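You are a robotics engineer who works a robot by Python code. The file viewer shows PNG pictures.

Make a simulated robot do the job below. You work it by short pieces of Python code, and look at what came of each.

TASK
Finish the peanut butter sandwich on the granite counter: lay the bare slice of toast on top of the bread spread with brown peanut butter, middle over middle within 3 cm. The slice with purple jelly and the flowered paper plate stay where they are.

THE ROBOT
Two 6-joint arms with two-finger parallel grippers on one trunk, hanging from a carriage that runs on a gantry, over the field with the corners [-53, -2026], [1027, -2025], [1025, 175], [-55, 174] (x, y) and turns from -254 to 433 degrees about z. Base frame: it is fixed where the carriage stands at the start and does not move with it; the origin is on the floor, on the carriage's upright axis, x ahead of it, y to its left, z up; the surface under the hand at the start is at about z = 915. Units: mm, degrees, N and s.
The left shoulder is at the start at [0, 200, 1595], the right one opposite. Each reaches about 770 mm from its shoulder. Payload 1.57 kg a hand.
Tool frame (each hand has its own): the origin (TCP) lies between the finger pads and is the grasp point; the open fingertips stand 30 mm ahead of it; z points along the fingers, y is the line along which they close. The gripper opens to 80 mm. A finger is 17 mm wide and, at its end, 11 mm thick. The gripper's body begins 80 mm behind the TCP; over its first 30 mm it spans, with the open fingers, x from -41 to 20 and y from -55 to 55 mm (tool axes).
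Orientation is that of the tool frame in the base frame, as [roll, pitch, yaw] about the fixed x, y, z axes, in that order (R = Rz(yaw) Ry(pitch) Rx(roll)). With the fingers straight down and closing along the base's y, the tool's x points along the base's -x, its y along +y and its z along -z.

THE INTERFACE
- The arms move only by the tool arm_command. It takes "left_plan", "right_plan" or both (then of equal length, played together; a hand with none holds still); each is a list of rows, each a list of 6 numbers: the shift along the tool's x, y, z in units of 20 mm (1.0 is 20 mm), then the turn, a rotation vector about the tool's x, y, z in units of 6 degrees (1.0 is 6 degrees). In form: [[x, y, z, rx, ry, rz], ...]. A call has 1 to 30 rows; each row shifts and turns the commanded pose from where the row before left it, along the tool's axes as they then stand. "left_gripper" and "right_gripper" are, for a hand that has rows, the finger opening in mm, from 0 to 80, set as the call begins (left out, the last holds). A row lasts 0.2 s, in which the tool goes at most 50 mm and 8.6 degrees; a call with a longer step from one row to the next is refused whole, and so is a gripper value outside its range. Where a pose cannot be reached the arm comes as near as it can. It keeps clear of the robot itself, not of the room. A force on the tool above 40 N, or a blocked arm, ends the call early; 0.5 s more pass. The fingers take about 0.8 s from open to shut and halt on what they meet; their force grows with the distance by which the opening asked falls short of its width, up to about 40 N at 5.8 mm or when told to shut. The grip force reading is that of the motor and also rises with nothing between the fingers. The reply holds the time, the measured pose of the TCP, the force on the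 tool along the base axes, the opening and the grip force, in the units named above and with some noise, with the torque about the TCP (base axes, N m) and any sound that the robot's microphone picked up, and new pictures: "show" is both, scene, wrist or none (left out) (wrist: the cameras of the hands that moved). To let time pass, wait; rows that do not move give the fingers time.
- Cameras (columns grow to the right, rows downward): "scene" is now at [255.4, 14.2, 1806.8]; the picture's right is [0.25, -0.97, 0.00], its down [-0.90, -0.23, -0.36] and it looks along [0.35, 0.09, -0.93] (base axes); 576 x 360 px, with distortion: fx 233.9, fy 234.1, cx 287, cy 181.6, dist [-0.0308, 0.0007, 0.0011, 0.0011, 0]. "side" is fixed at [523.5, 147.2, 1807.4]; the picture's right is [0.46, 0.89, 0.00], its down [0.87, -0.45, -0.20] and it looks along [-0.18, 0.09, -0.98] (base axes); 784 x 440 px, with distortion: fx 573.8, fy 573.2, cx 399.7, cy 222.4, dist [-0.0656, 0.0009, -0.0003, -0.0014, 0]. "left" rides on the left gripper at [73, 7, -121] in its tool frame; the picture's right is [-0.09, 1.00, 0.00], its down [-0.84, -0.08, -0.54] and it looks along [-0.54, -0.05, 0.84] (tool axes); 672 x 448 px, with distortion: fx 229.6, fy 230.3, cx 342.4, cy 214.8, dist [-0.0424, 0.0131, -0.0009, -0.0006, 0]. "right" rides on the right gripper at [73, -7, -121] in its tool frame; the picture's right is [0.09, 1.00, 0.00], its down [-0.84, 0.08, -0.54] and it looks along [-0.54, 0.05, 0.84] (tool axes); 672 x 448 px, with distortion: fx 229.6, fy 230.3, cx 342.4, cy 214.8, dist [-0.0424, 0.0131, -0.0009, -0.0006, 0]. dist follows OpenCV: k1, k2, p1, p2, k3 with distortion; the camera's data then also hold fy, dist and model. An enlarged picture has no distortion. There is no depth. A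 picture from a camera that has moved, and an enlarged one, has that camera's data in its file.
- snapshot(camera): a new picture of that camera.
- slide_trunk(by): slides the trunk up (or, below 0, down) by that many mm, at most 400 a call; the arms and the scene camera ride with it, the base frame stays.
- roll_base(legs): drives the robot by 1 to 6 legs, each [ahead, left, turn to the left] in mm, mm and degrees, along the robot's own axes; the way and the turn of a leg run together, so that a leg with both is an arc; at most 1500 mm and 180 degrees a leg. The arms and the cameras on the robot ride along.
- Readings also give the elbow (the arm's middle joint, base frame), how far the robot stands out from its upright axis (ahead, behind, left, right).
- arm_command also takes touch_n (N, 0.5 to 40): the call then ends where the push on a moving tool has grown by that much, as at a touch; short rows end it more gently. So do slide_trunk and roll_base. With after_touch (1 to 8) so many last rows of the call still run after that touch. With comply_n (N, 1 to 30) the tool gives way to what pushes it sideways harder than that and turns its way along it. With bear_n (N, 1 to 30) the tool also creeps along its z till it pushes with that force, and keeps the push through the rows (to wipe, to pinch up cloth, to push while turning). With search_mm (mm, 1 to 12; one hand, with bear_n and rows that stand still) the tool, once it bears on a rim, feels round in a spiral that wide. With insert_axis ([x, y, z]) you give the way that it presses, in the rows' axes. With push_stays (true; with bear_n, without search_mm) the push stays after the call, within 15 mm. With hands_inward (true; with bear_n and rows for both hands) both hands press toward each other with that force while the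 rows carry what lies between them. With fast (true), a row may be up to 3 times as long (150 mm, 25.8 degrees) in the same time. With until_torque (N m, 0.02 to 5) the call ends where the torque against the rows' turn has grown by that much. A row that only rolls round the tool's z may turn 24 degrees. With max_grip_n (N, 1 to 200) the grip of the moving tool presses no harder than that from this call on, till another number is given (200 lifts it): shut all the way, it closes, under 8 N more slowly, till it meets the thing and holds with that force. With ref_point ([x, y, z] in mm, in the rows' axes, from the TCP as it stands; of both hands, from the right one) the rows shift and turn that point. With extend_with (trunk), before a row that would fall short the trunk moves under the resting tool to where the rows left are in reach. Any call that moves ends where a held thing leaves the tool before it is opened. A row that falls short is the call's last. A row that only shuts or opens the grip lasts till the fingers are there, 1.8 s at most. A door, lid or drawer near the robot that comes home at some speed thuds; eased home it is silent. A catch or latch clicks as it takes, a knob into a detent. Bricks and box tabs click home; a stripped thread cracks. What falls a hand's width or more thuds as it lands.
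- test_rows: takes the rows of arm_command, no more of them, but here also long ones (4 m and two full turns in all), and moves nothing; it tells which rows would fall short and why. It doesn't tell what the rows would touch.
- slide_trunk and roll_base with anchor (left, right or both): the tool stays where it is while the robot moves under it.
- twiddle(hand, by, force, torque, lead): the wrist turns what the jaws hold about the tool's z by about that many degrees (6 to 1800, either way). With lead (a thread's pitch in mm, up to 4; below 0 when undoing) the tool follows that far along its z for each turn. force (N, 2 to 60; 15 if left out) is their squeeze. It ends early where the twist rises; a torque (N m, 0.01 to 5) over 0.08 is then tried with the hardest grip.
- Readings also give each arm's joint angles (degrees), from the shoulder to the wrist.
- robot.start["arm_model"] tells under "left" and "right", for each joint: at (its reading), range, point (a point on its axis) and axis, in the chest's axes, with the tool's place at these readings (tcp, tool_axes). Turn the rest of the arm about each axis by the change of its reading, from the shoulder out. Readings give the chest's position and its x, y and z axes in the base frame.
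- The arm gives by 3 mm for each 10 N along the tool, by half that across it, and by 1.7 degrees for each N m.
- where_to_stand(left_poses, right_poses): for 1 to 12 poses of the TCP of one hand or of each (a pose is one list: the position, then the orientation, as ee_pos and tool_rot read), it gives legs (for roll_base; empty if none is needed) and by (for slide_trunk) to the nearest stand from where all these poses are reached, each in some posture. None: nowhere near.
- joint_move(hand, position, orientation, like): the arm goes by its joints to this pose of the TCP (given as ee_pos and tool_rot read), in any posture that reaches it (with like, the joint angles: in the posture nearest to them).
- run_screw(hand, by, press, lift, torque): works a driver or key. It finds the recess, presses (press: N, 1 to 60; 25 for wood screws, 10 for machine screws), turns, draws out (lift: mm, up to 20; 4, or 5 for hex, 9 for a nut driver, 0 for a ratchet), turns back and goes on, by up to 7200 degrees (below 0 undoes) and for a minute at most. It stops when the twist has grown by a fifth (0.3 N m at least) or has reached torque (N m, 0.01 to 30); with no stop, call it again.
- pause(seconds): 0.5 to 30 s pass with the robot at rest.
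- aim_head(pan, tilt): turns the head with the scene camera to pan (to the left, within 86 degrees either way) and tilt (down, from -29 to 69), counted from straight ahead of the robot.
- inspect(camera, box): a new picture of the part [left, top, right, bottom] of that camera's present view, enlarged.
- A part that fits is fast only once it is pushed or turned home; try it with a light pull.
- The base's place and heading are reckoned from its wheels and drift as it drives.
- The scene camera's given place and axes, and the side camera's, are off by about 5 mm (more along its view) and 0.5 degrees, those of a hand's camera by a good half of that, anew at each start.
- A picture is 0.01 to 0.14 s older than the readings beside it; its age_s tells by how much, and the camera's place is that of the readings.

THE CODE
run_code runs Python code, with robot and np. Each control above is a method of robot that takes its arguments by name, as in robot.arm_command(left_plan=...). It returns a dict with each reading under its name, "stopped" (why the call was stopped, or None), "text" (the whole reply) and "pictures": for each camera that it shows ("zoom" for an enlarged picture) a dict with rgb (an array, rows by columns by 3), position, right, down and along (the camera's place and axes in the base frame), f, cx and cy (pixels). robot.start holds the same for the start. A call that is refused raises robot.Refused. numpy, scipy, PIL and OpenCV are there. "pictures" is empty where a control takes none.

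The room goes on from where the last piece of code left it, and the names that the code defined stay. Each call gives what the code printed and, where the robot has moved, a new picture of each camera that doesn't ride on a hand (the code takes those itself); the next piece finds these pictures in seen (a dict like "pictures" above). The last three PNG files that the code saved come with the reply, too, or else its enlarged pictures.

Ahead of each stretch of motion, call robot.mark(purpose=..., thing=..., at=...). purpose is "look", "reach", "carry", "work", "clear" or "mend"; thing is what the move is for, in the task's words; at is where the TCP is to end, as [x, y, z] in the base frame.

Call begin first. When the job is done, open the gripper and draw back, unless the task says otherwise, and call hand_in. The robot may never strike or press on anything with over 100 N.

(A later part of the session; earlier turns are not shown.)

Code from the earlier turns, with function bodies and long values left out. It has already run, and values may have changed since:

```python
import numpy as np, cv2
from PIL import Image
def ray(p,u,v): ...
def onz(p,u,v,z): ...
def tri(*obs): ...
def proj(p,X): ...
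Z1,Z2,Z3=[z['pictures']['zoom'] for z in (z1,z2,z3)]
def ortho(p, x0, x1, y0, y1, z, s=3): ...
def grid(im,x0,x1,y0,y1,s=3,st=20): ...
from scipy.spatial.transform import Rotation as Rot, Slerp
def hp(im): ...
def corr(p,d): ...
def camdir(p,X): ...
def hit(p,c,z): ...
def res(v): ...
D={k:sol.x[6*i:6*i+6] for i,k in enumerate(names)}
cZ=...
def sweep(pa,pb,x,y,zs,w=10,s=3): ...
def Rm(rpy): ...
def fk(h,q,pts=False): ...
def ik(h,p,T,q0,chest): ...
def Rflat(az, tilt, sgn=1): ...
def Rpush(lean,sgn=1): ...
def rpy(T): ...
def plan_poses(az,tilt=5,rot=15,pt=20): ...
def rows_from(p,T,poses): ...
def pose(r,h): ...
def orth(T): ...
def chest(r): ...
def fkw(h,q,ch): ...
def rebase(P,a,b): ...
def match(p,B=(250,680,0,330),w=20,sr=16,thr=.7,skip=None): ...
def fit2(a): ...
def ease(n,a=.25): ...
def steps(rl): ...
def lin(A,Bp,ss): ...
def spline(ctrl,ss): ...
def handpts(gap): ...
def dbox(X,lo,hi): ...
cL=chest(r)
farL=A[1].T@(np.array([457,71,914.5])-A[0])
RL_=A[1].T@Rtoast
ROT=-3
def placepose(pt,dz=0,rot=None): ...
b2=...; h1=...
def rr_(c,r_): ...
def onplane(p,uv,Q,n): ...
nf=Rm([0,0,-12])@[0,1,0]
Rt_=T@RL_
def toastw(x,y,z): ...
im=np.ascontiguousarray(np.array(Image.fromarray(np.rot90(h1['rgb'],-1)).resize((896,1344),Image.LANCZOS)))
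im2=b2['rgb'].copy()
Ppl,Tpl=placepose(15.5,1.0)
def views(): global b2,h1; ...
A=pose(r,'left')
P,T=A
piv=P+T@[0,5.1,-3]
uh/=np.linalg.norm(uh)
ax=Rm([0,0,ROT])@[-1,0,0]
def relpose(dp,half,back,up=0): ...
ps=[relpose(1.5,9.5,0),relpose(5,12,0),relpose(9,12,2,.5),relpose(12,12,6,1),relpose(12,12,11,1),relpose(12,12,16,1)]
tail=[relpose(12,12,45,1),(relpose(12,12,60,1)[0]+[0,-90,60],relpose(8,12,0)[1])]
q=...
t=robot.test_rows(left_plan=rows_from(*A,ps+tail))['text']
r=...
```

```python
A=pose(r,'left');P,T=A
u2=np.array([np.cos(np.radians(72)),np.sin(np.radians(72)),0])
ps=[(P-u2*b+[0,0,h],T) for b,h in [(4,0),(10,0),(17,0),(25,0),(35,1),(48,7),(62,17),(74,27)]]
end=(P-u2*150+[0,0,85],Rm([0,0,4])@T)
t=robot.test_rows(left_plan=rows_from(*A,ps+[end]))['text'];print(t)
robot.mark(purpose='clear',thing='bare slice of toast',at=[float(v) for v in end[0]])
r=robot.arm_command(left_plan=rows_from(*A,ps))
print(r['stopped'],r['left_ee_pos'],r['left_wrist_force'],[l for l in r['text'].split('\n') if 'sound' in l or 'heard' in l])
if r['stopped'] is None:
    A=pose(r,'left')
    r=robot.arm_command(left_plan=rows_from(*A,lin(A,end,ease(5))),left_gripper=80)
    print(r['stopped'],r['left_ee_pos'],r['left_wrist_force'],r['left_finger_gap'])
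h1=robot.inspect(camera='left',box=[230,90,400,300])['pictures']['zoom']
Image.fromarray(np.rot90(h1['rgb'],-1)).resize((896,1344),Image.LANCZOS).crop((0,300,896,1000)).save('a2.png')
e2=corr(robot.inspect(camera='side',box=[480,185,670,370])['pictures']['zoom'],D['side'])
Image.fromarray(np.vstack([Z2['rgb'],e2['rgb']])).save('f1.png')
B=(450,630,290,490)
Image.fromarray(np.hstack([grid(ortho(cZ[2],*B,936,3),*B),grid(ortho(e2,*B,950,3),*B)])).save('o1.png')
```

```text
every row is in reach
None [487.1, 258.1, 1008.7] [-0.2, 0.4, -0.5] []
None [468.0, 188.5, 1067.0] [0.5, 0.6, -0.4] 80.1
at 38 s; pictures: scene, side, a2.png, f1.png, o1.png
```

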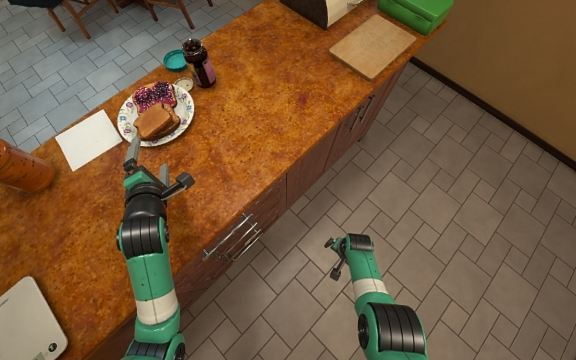

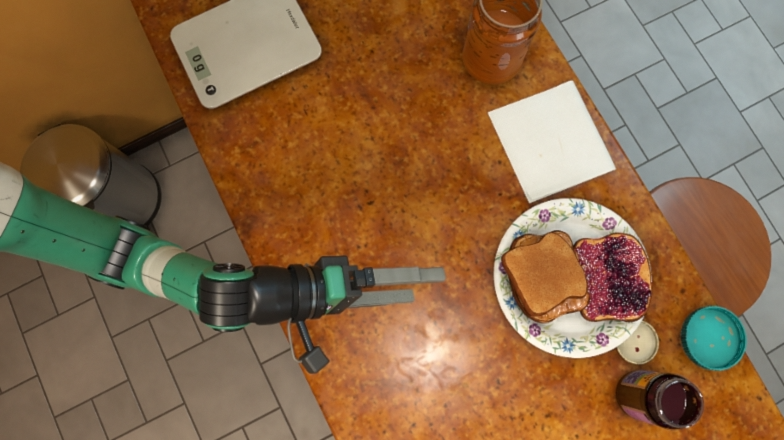

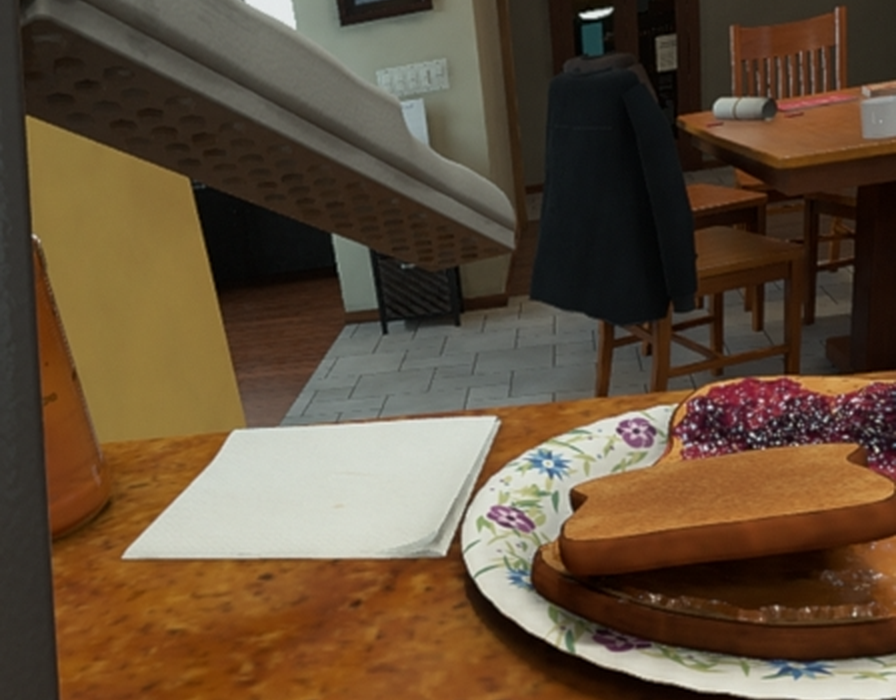

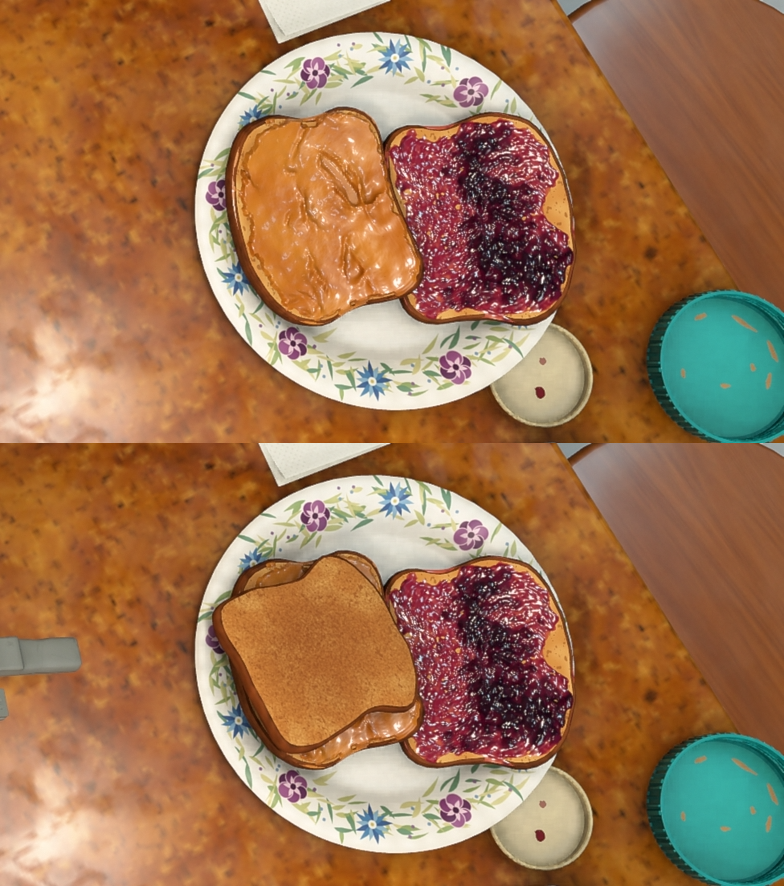

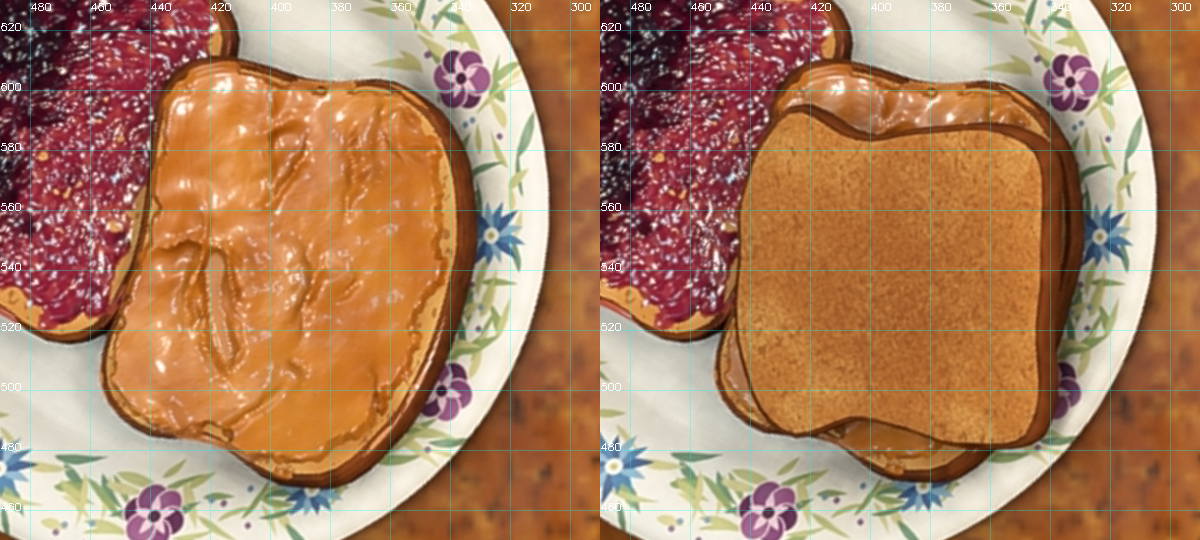

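```python
def survey(tag):
    global e2,e3,e4
    e2=corr(robot.inspect(camera='side',box=[495,222,600,330])['pictures']['zoom'],D['side'])
    sc=robot.snapshot(camera='scene')['pictures']['scene'];u,v=proj(sc,[540,392,945])[0]
    e3=corr(robot.inspect(camera='scene',box=[int(u-36),int(v-30),int(u+36),int(v+30)])['pictures']['zoom'],D['scene'])
    sc=robot.snapshot(camera='left')['pictures']['left'];u,v=proj(sc,[540,385,945])[0]
    e4=corr(robot.inspect(camera='left',box=[int(u-60),max(0,int(v-85)),int(u+60),int(v+85)])['pictures']['zoom'],D['left'])
    for xy in [(505,360),(565,360),(535,390),(510,422),(560,422)]: print(xy,sweep(e2,e3,*xy,np.arange(935,985,.5),9))
    print('flower ref',sweep(e2,e3,551,324,np.arange(915,945,.5),8))
    Image.fromarray(np.rot90(e4['rgb'],-1)).resize((896,1344),Image.LANCZOS).crop((0,350,896,1000)).save('a2.png')
    Image.fromarray(e3['rgb']).resize((1152,716),Image.LANCZOS).save('a3.png')
survey(0)
```

```text
(505, 360) (968.5, 0.13)
(565, 360) (972.0, 0.24)
(535, 390) (960.5, 0.28)
(510, 422) (951.0, 0.27)
(560, 422) (955.0, 0.23)
flower ref (929.0, 0.52)
at 38 s; pictures: a2.png, a3.png
```

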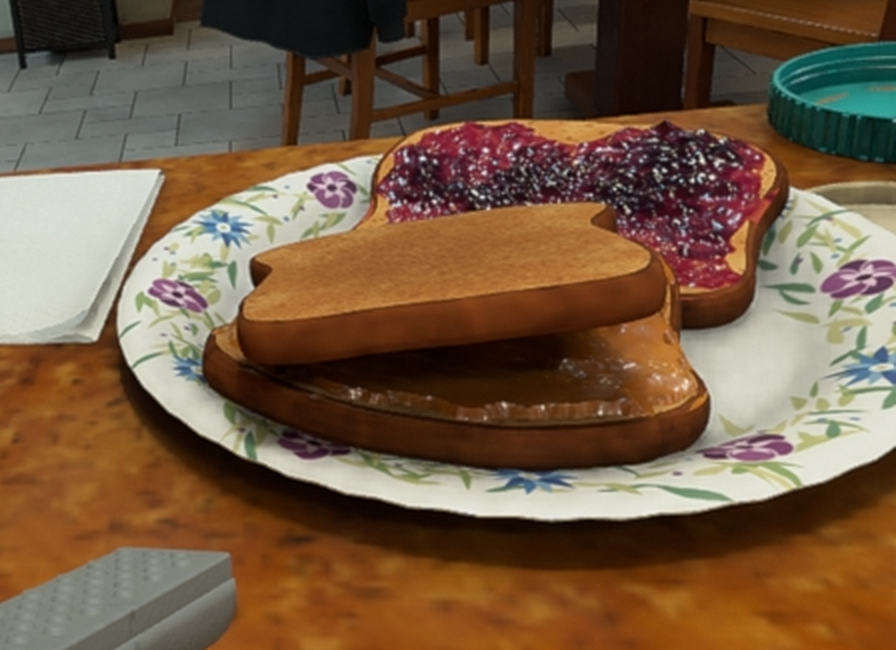

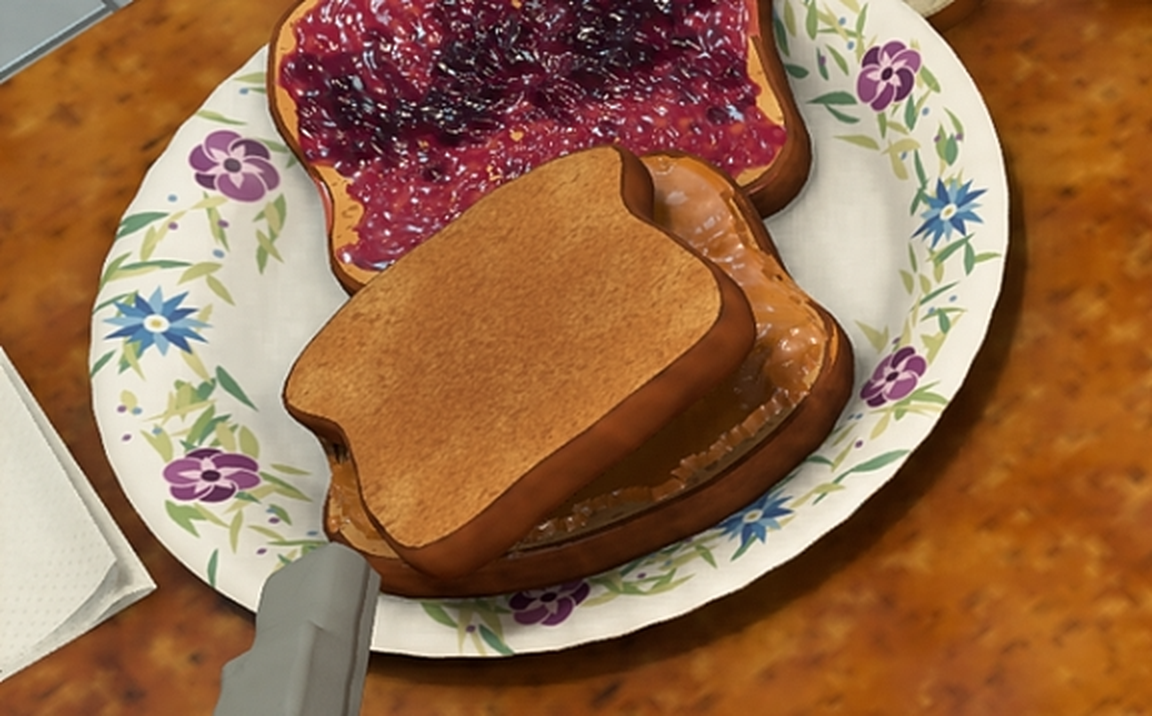

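```python
old=e4['rgb'].astype(float)
r=robot.pause(seconds=2)
print(r['left_ee_pos'],r['left_tool_rot'],r.get('left_mean force'),r['left_joint angles'])
survey(1);print(np.abs(e4['rgb']-old).mean())
```

```text
[468.0, 188.5, 1067.0] [-116.1, -9.4, -17.0] [-0.24, 0.09, 0.05] [12.0, 4.4, 0.0, 124.8, 155.2, 69.2, -58.4]
(505, 360) (968.5, 0.12)
(565, 360) (972.5, 0.24)
(535, 390) (961.0, 0.28)
(510, 422) (951.0, 0.27)
(560, 422) (955.0, 0.23)
flower ref (929.0, 0.52)
4.893012152777778
at 40 s; pictures: scene, side, a2.png, a3.png
```

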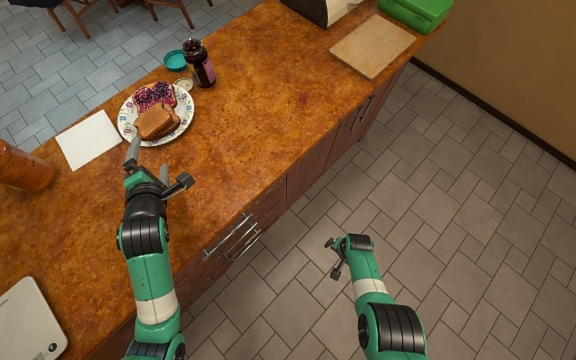

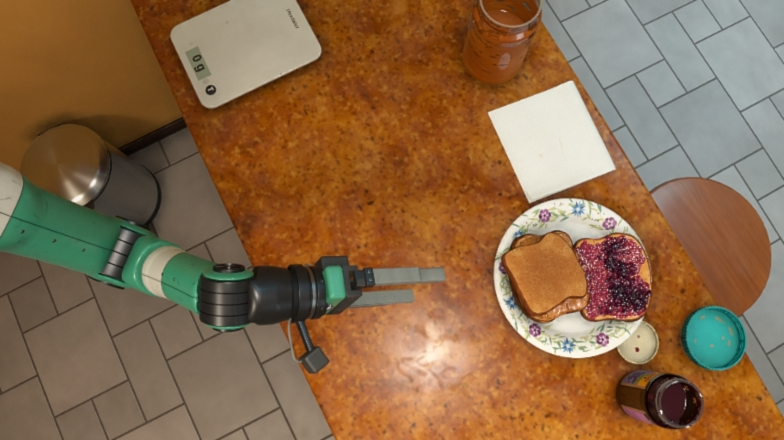

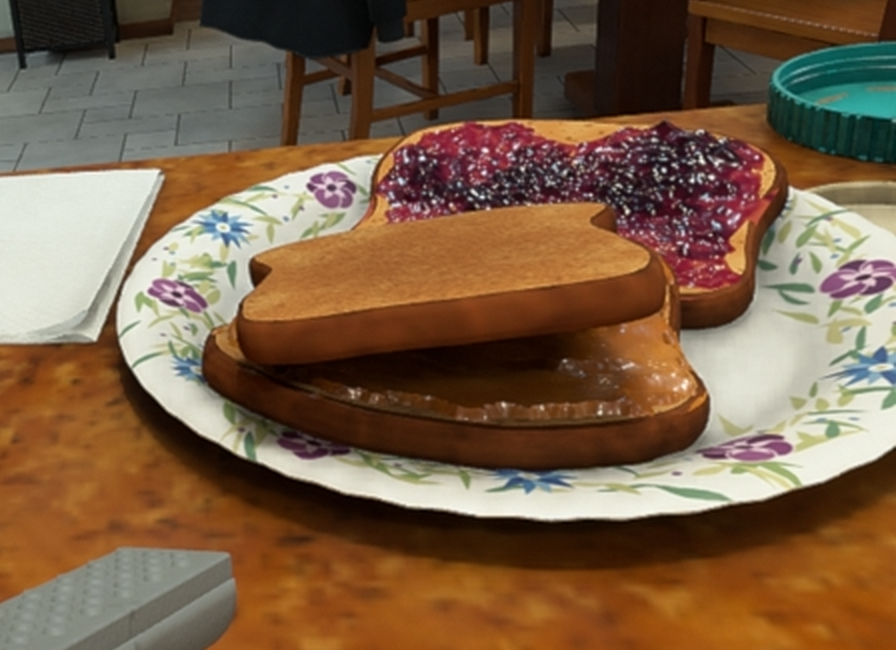

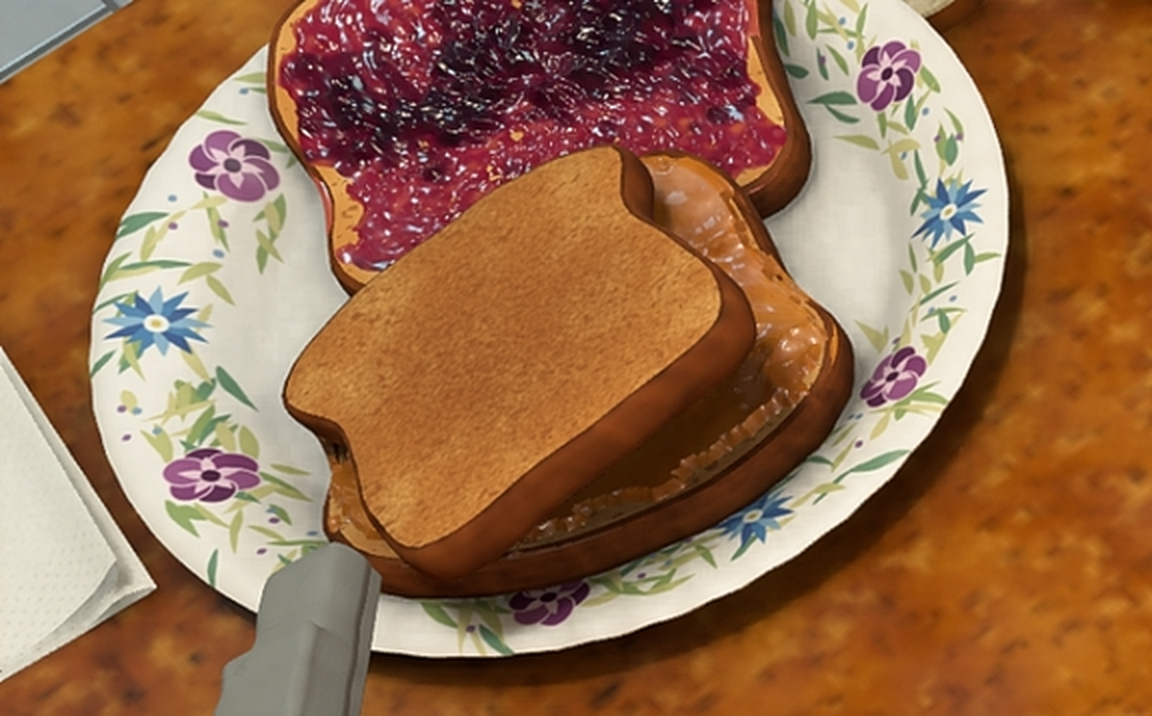

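```python
A=pose(r,'left');Tq=Rflat(78,29,-1);tipL=np.array([0,16,28.5])
def pp(z): return np.array([540,377,z])-Tq@tipL
N=8;X=spline([A[0],(A[0]+pp(976))/2+[0,10,12],pp(976)+[0,-8,22],pp(976)],ease(N,.35))
sl=Slerp([0,1],Rot.from_matrix([A[1],Tq]));ps=[(x,sl(min(s,1)).as_matrix()) for x,s in zip(X,ease(N,.3))]
q=np.array(r['left_joint angles'])
for Pp in ps+[(pp(947),Tq)]:
    q,e,m=ik('left',*Pp,q,cL);print(Pp[0],q,round(m))
t=robot.test_rows(left_plan=rows_from(*A,ps+[(pp(947),Tq)]))['text'];print(t)
if t.startswith('every row'):
    robot.mark(purpose='mend',thing='bare slice of toast',at=[float(v) for v in pp(950)])
    r=robot.arm_command(left_plan=rows_from(*A,ps),left_gripper=12)
    print(r['stopped'],r['left_ee_pos'],r['left_wrist_force'],r['left_finger_gap'])
    A=pose(r,'left')
    r=robot.arm_command(left_plan=rows_from(*A,[(pp(z),Tq) for z in (972,968,965,962,959,956.5,954.5,952.5,951,949.5,948)]),touch_n=3)
    P,T=pose(r,'left');print(r['stopped'],'tip',P+T@tipL,r['left_wrist_force'])
    views()
```

```text
[ 470.3  194.8 1065.7] [ 12.5   5.9   0.  122.8 155.2  68.9 -58.6] 9
[ 477.2  213.6 1061.7] [ 13.7   9.1   0.  117.8 155.3  67.6 -59.1] 9
[ 489.1  244.6 1054.5] [ 15.3  14.4   0.  108.8 154.8  64.9 -59.3] 9
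[ 503.   278.9 1045.4] [ 16.8  20.5   0.   97.4 153.8  60.8 -58.5] 10
[ 517.3  312.5 1034.4] [ 17.9  27.    0.   84.2 151.6  55.6 -56.3] 12
[ 529.7  341.4 1021.4] [ 18.5  33.6   0.   69.7 147.9  49.7 -52.3] 16
[ 535.7  356.8 1009.6] [ 18.8  37.9   0.   59.2 144.2  45.2 -48.1] 20
[ 536.4  360.2 1003.8] [ 18.9  39.    0.   55.8 142.6  43.5 -46.2] 21
[536.4 360.2 974.8] [ 18.9  40.2   0.   46.4 136.4  37.3 -38.1] 28
every row is in reach
None [534.9, 359.6, 1003.0] [0.3, 0.2, -0.1] 43.9
stopped in row 11 (left hand): the force on the tool changed by as much as was asked; the commanded pose now lies on the row's line, as far along as the tool got tip [540.1 378.6 952.2] [1.2, -0.7, 1.8]
at 46 s; pictures: scene, side, a2.png, f1.png
```

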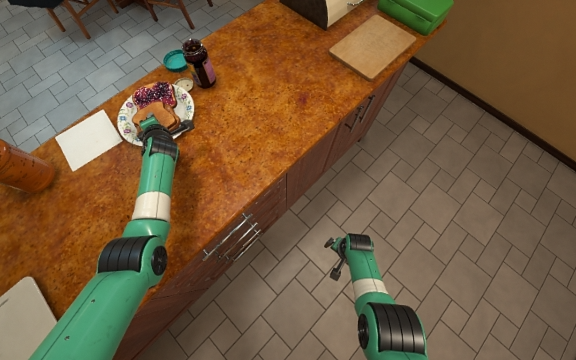

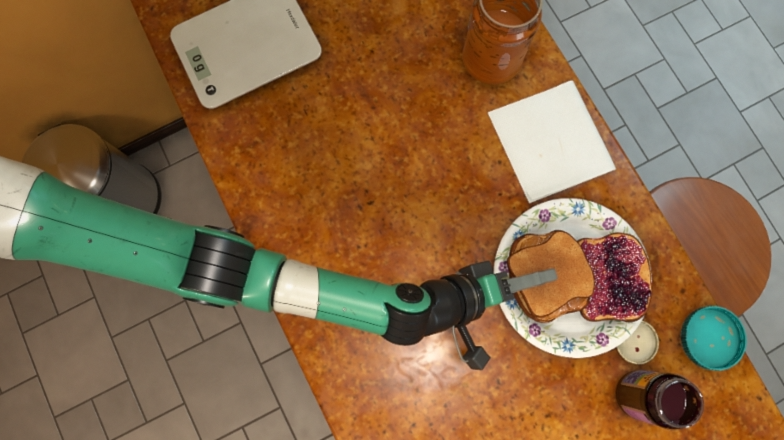

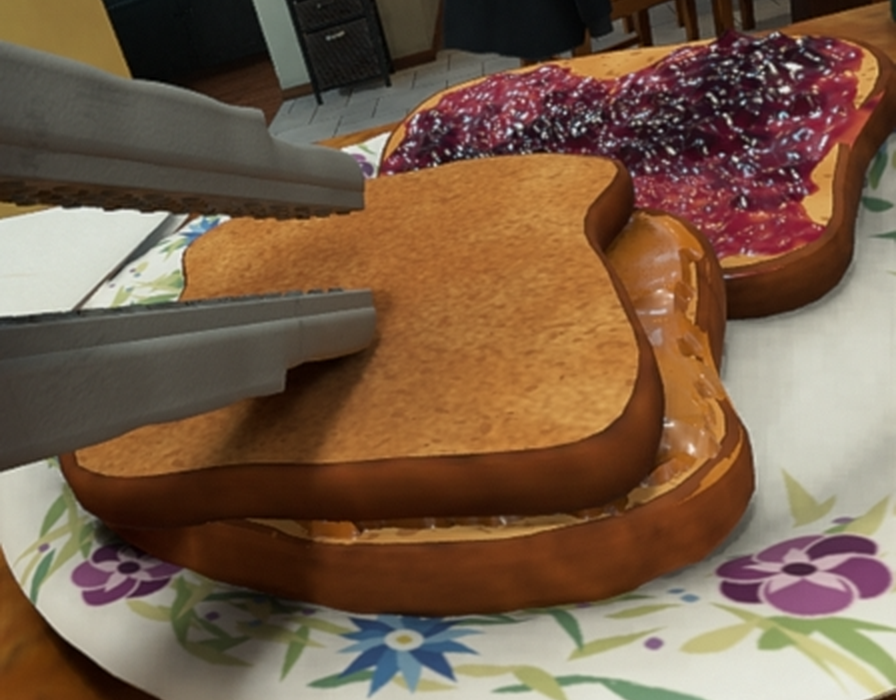

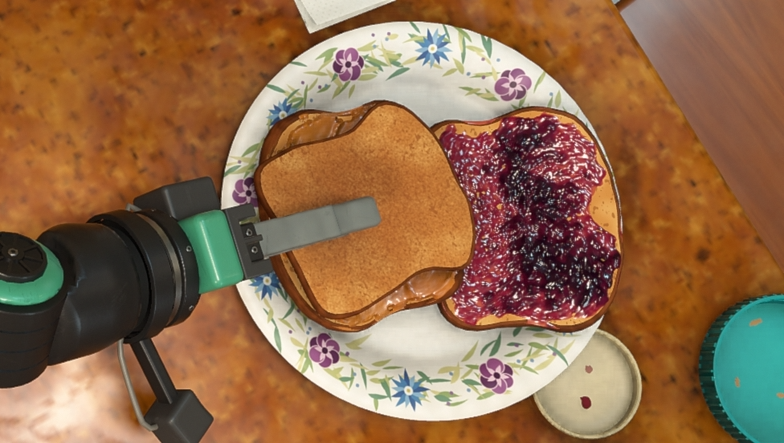

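```python
print(r['left_finger_gap'])
A=pose(r,'left');P,T=A;u3=T[:,2]*[1,1,0];u3/=np.linalg.norm(u3)
ps=[(P-u3*b+[0,0,h],T) for b,h in [(0,6),(2,18),(10,34),(26,48)]];end=(P-u3*160+[0,0,90],T)
print(robot.test_rows(left_plan=rows_from(*A,ps+[end]))['text'])
robot.mark(purpose='clear',thing='bare slice of toast',at=[float(v) for v in end[0]])
r=robot.arm_command(left_plan=rows_from(*A,ps))
A=pose(r,'left')
r=robot.arm_command(left_plan=rows_from(*A,lin(A,end,ease(6))),left_gripper=80,max_grip_n=200)
print(r['stopped'],r['left_ee_pos'],r['left_wrist_force'],r['left_finger_gap'])
survey(2)
B=(450,630,290,490)
Image.fromarray(np.hstack([grid(ortho(cZ[2],*B,935,3),*B),grid(ortho(e2,*B,947,3),*B)])).save('o1.png')
```

```text
13.3
every row is in reach
None [505.4, 203.7, 1070.8] [-0.3, -0.1, 0.4] 79.9
(505, 360) (984.5, 0.21)
(565, 360) (949.0, 0.38)
(535, 390) (951.5, 0.33)
(510, 422) (954.0, 0.3)
(560, 422) (953.0, 0.31)
flower ref (929.5, 0.51)
at 49 s; pictures: scene, side, a2.png, a3.png, o1.png
```

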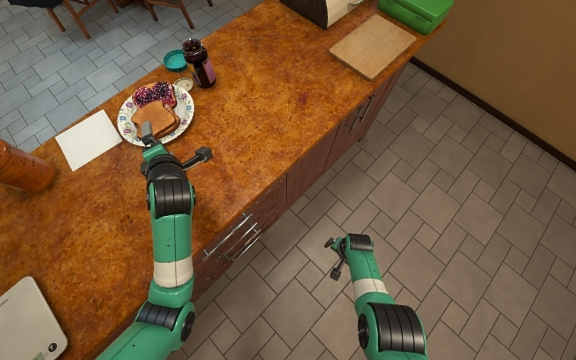

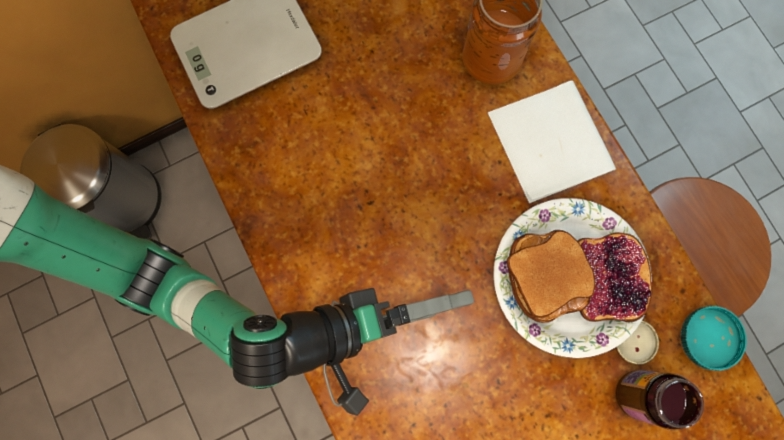

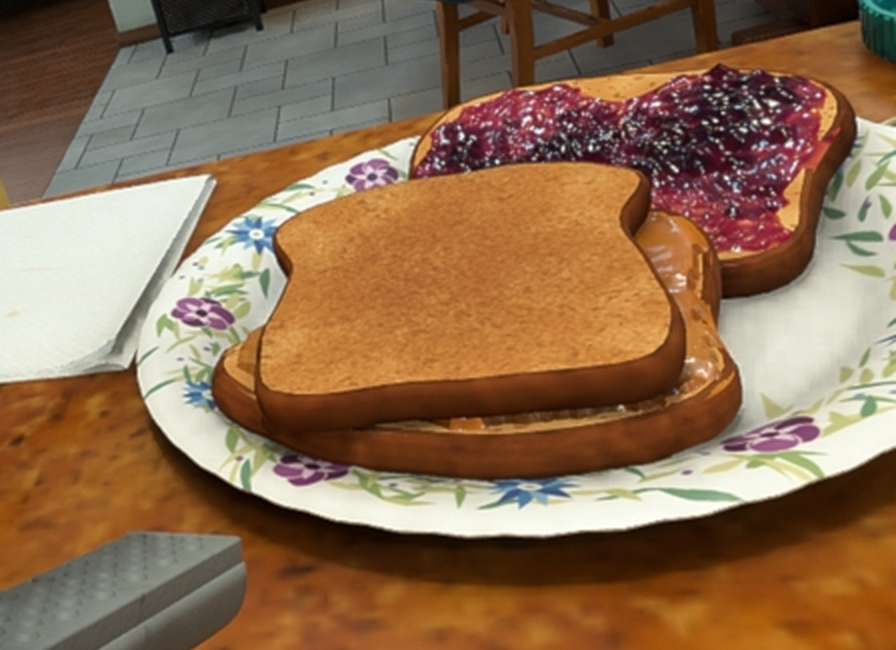

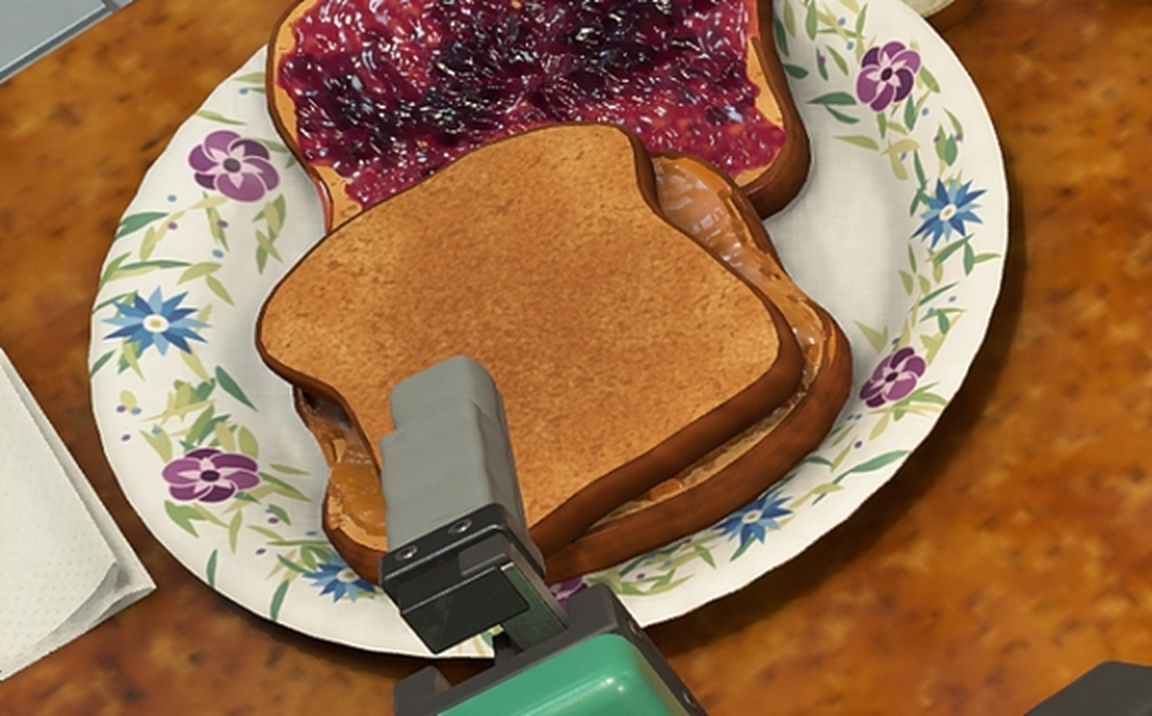

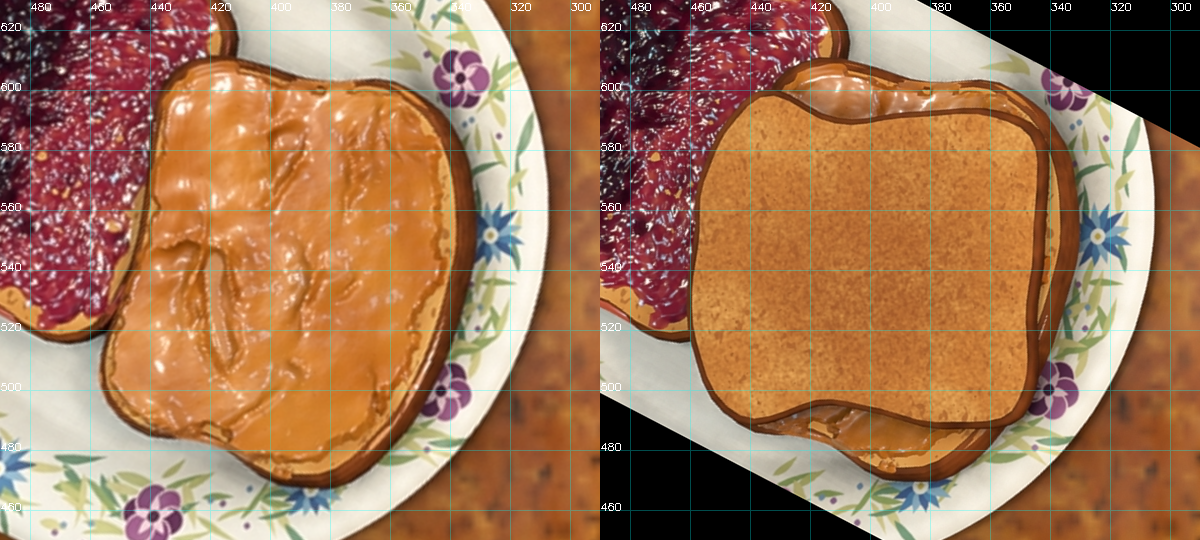

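Request:
hand_in()

```text
Handed in.
```

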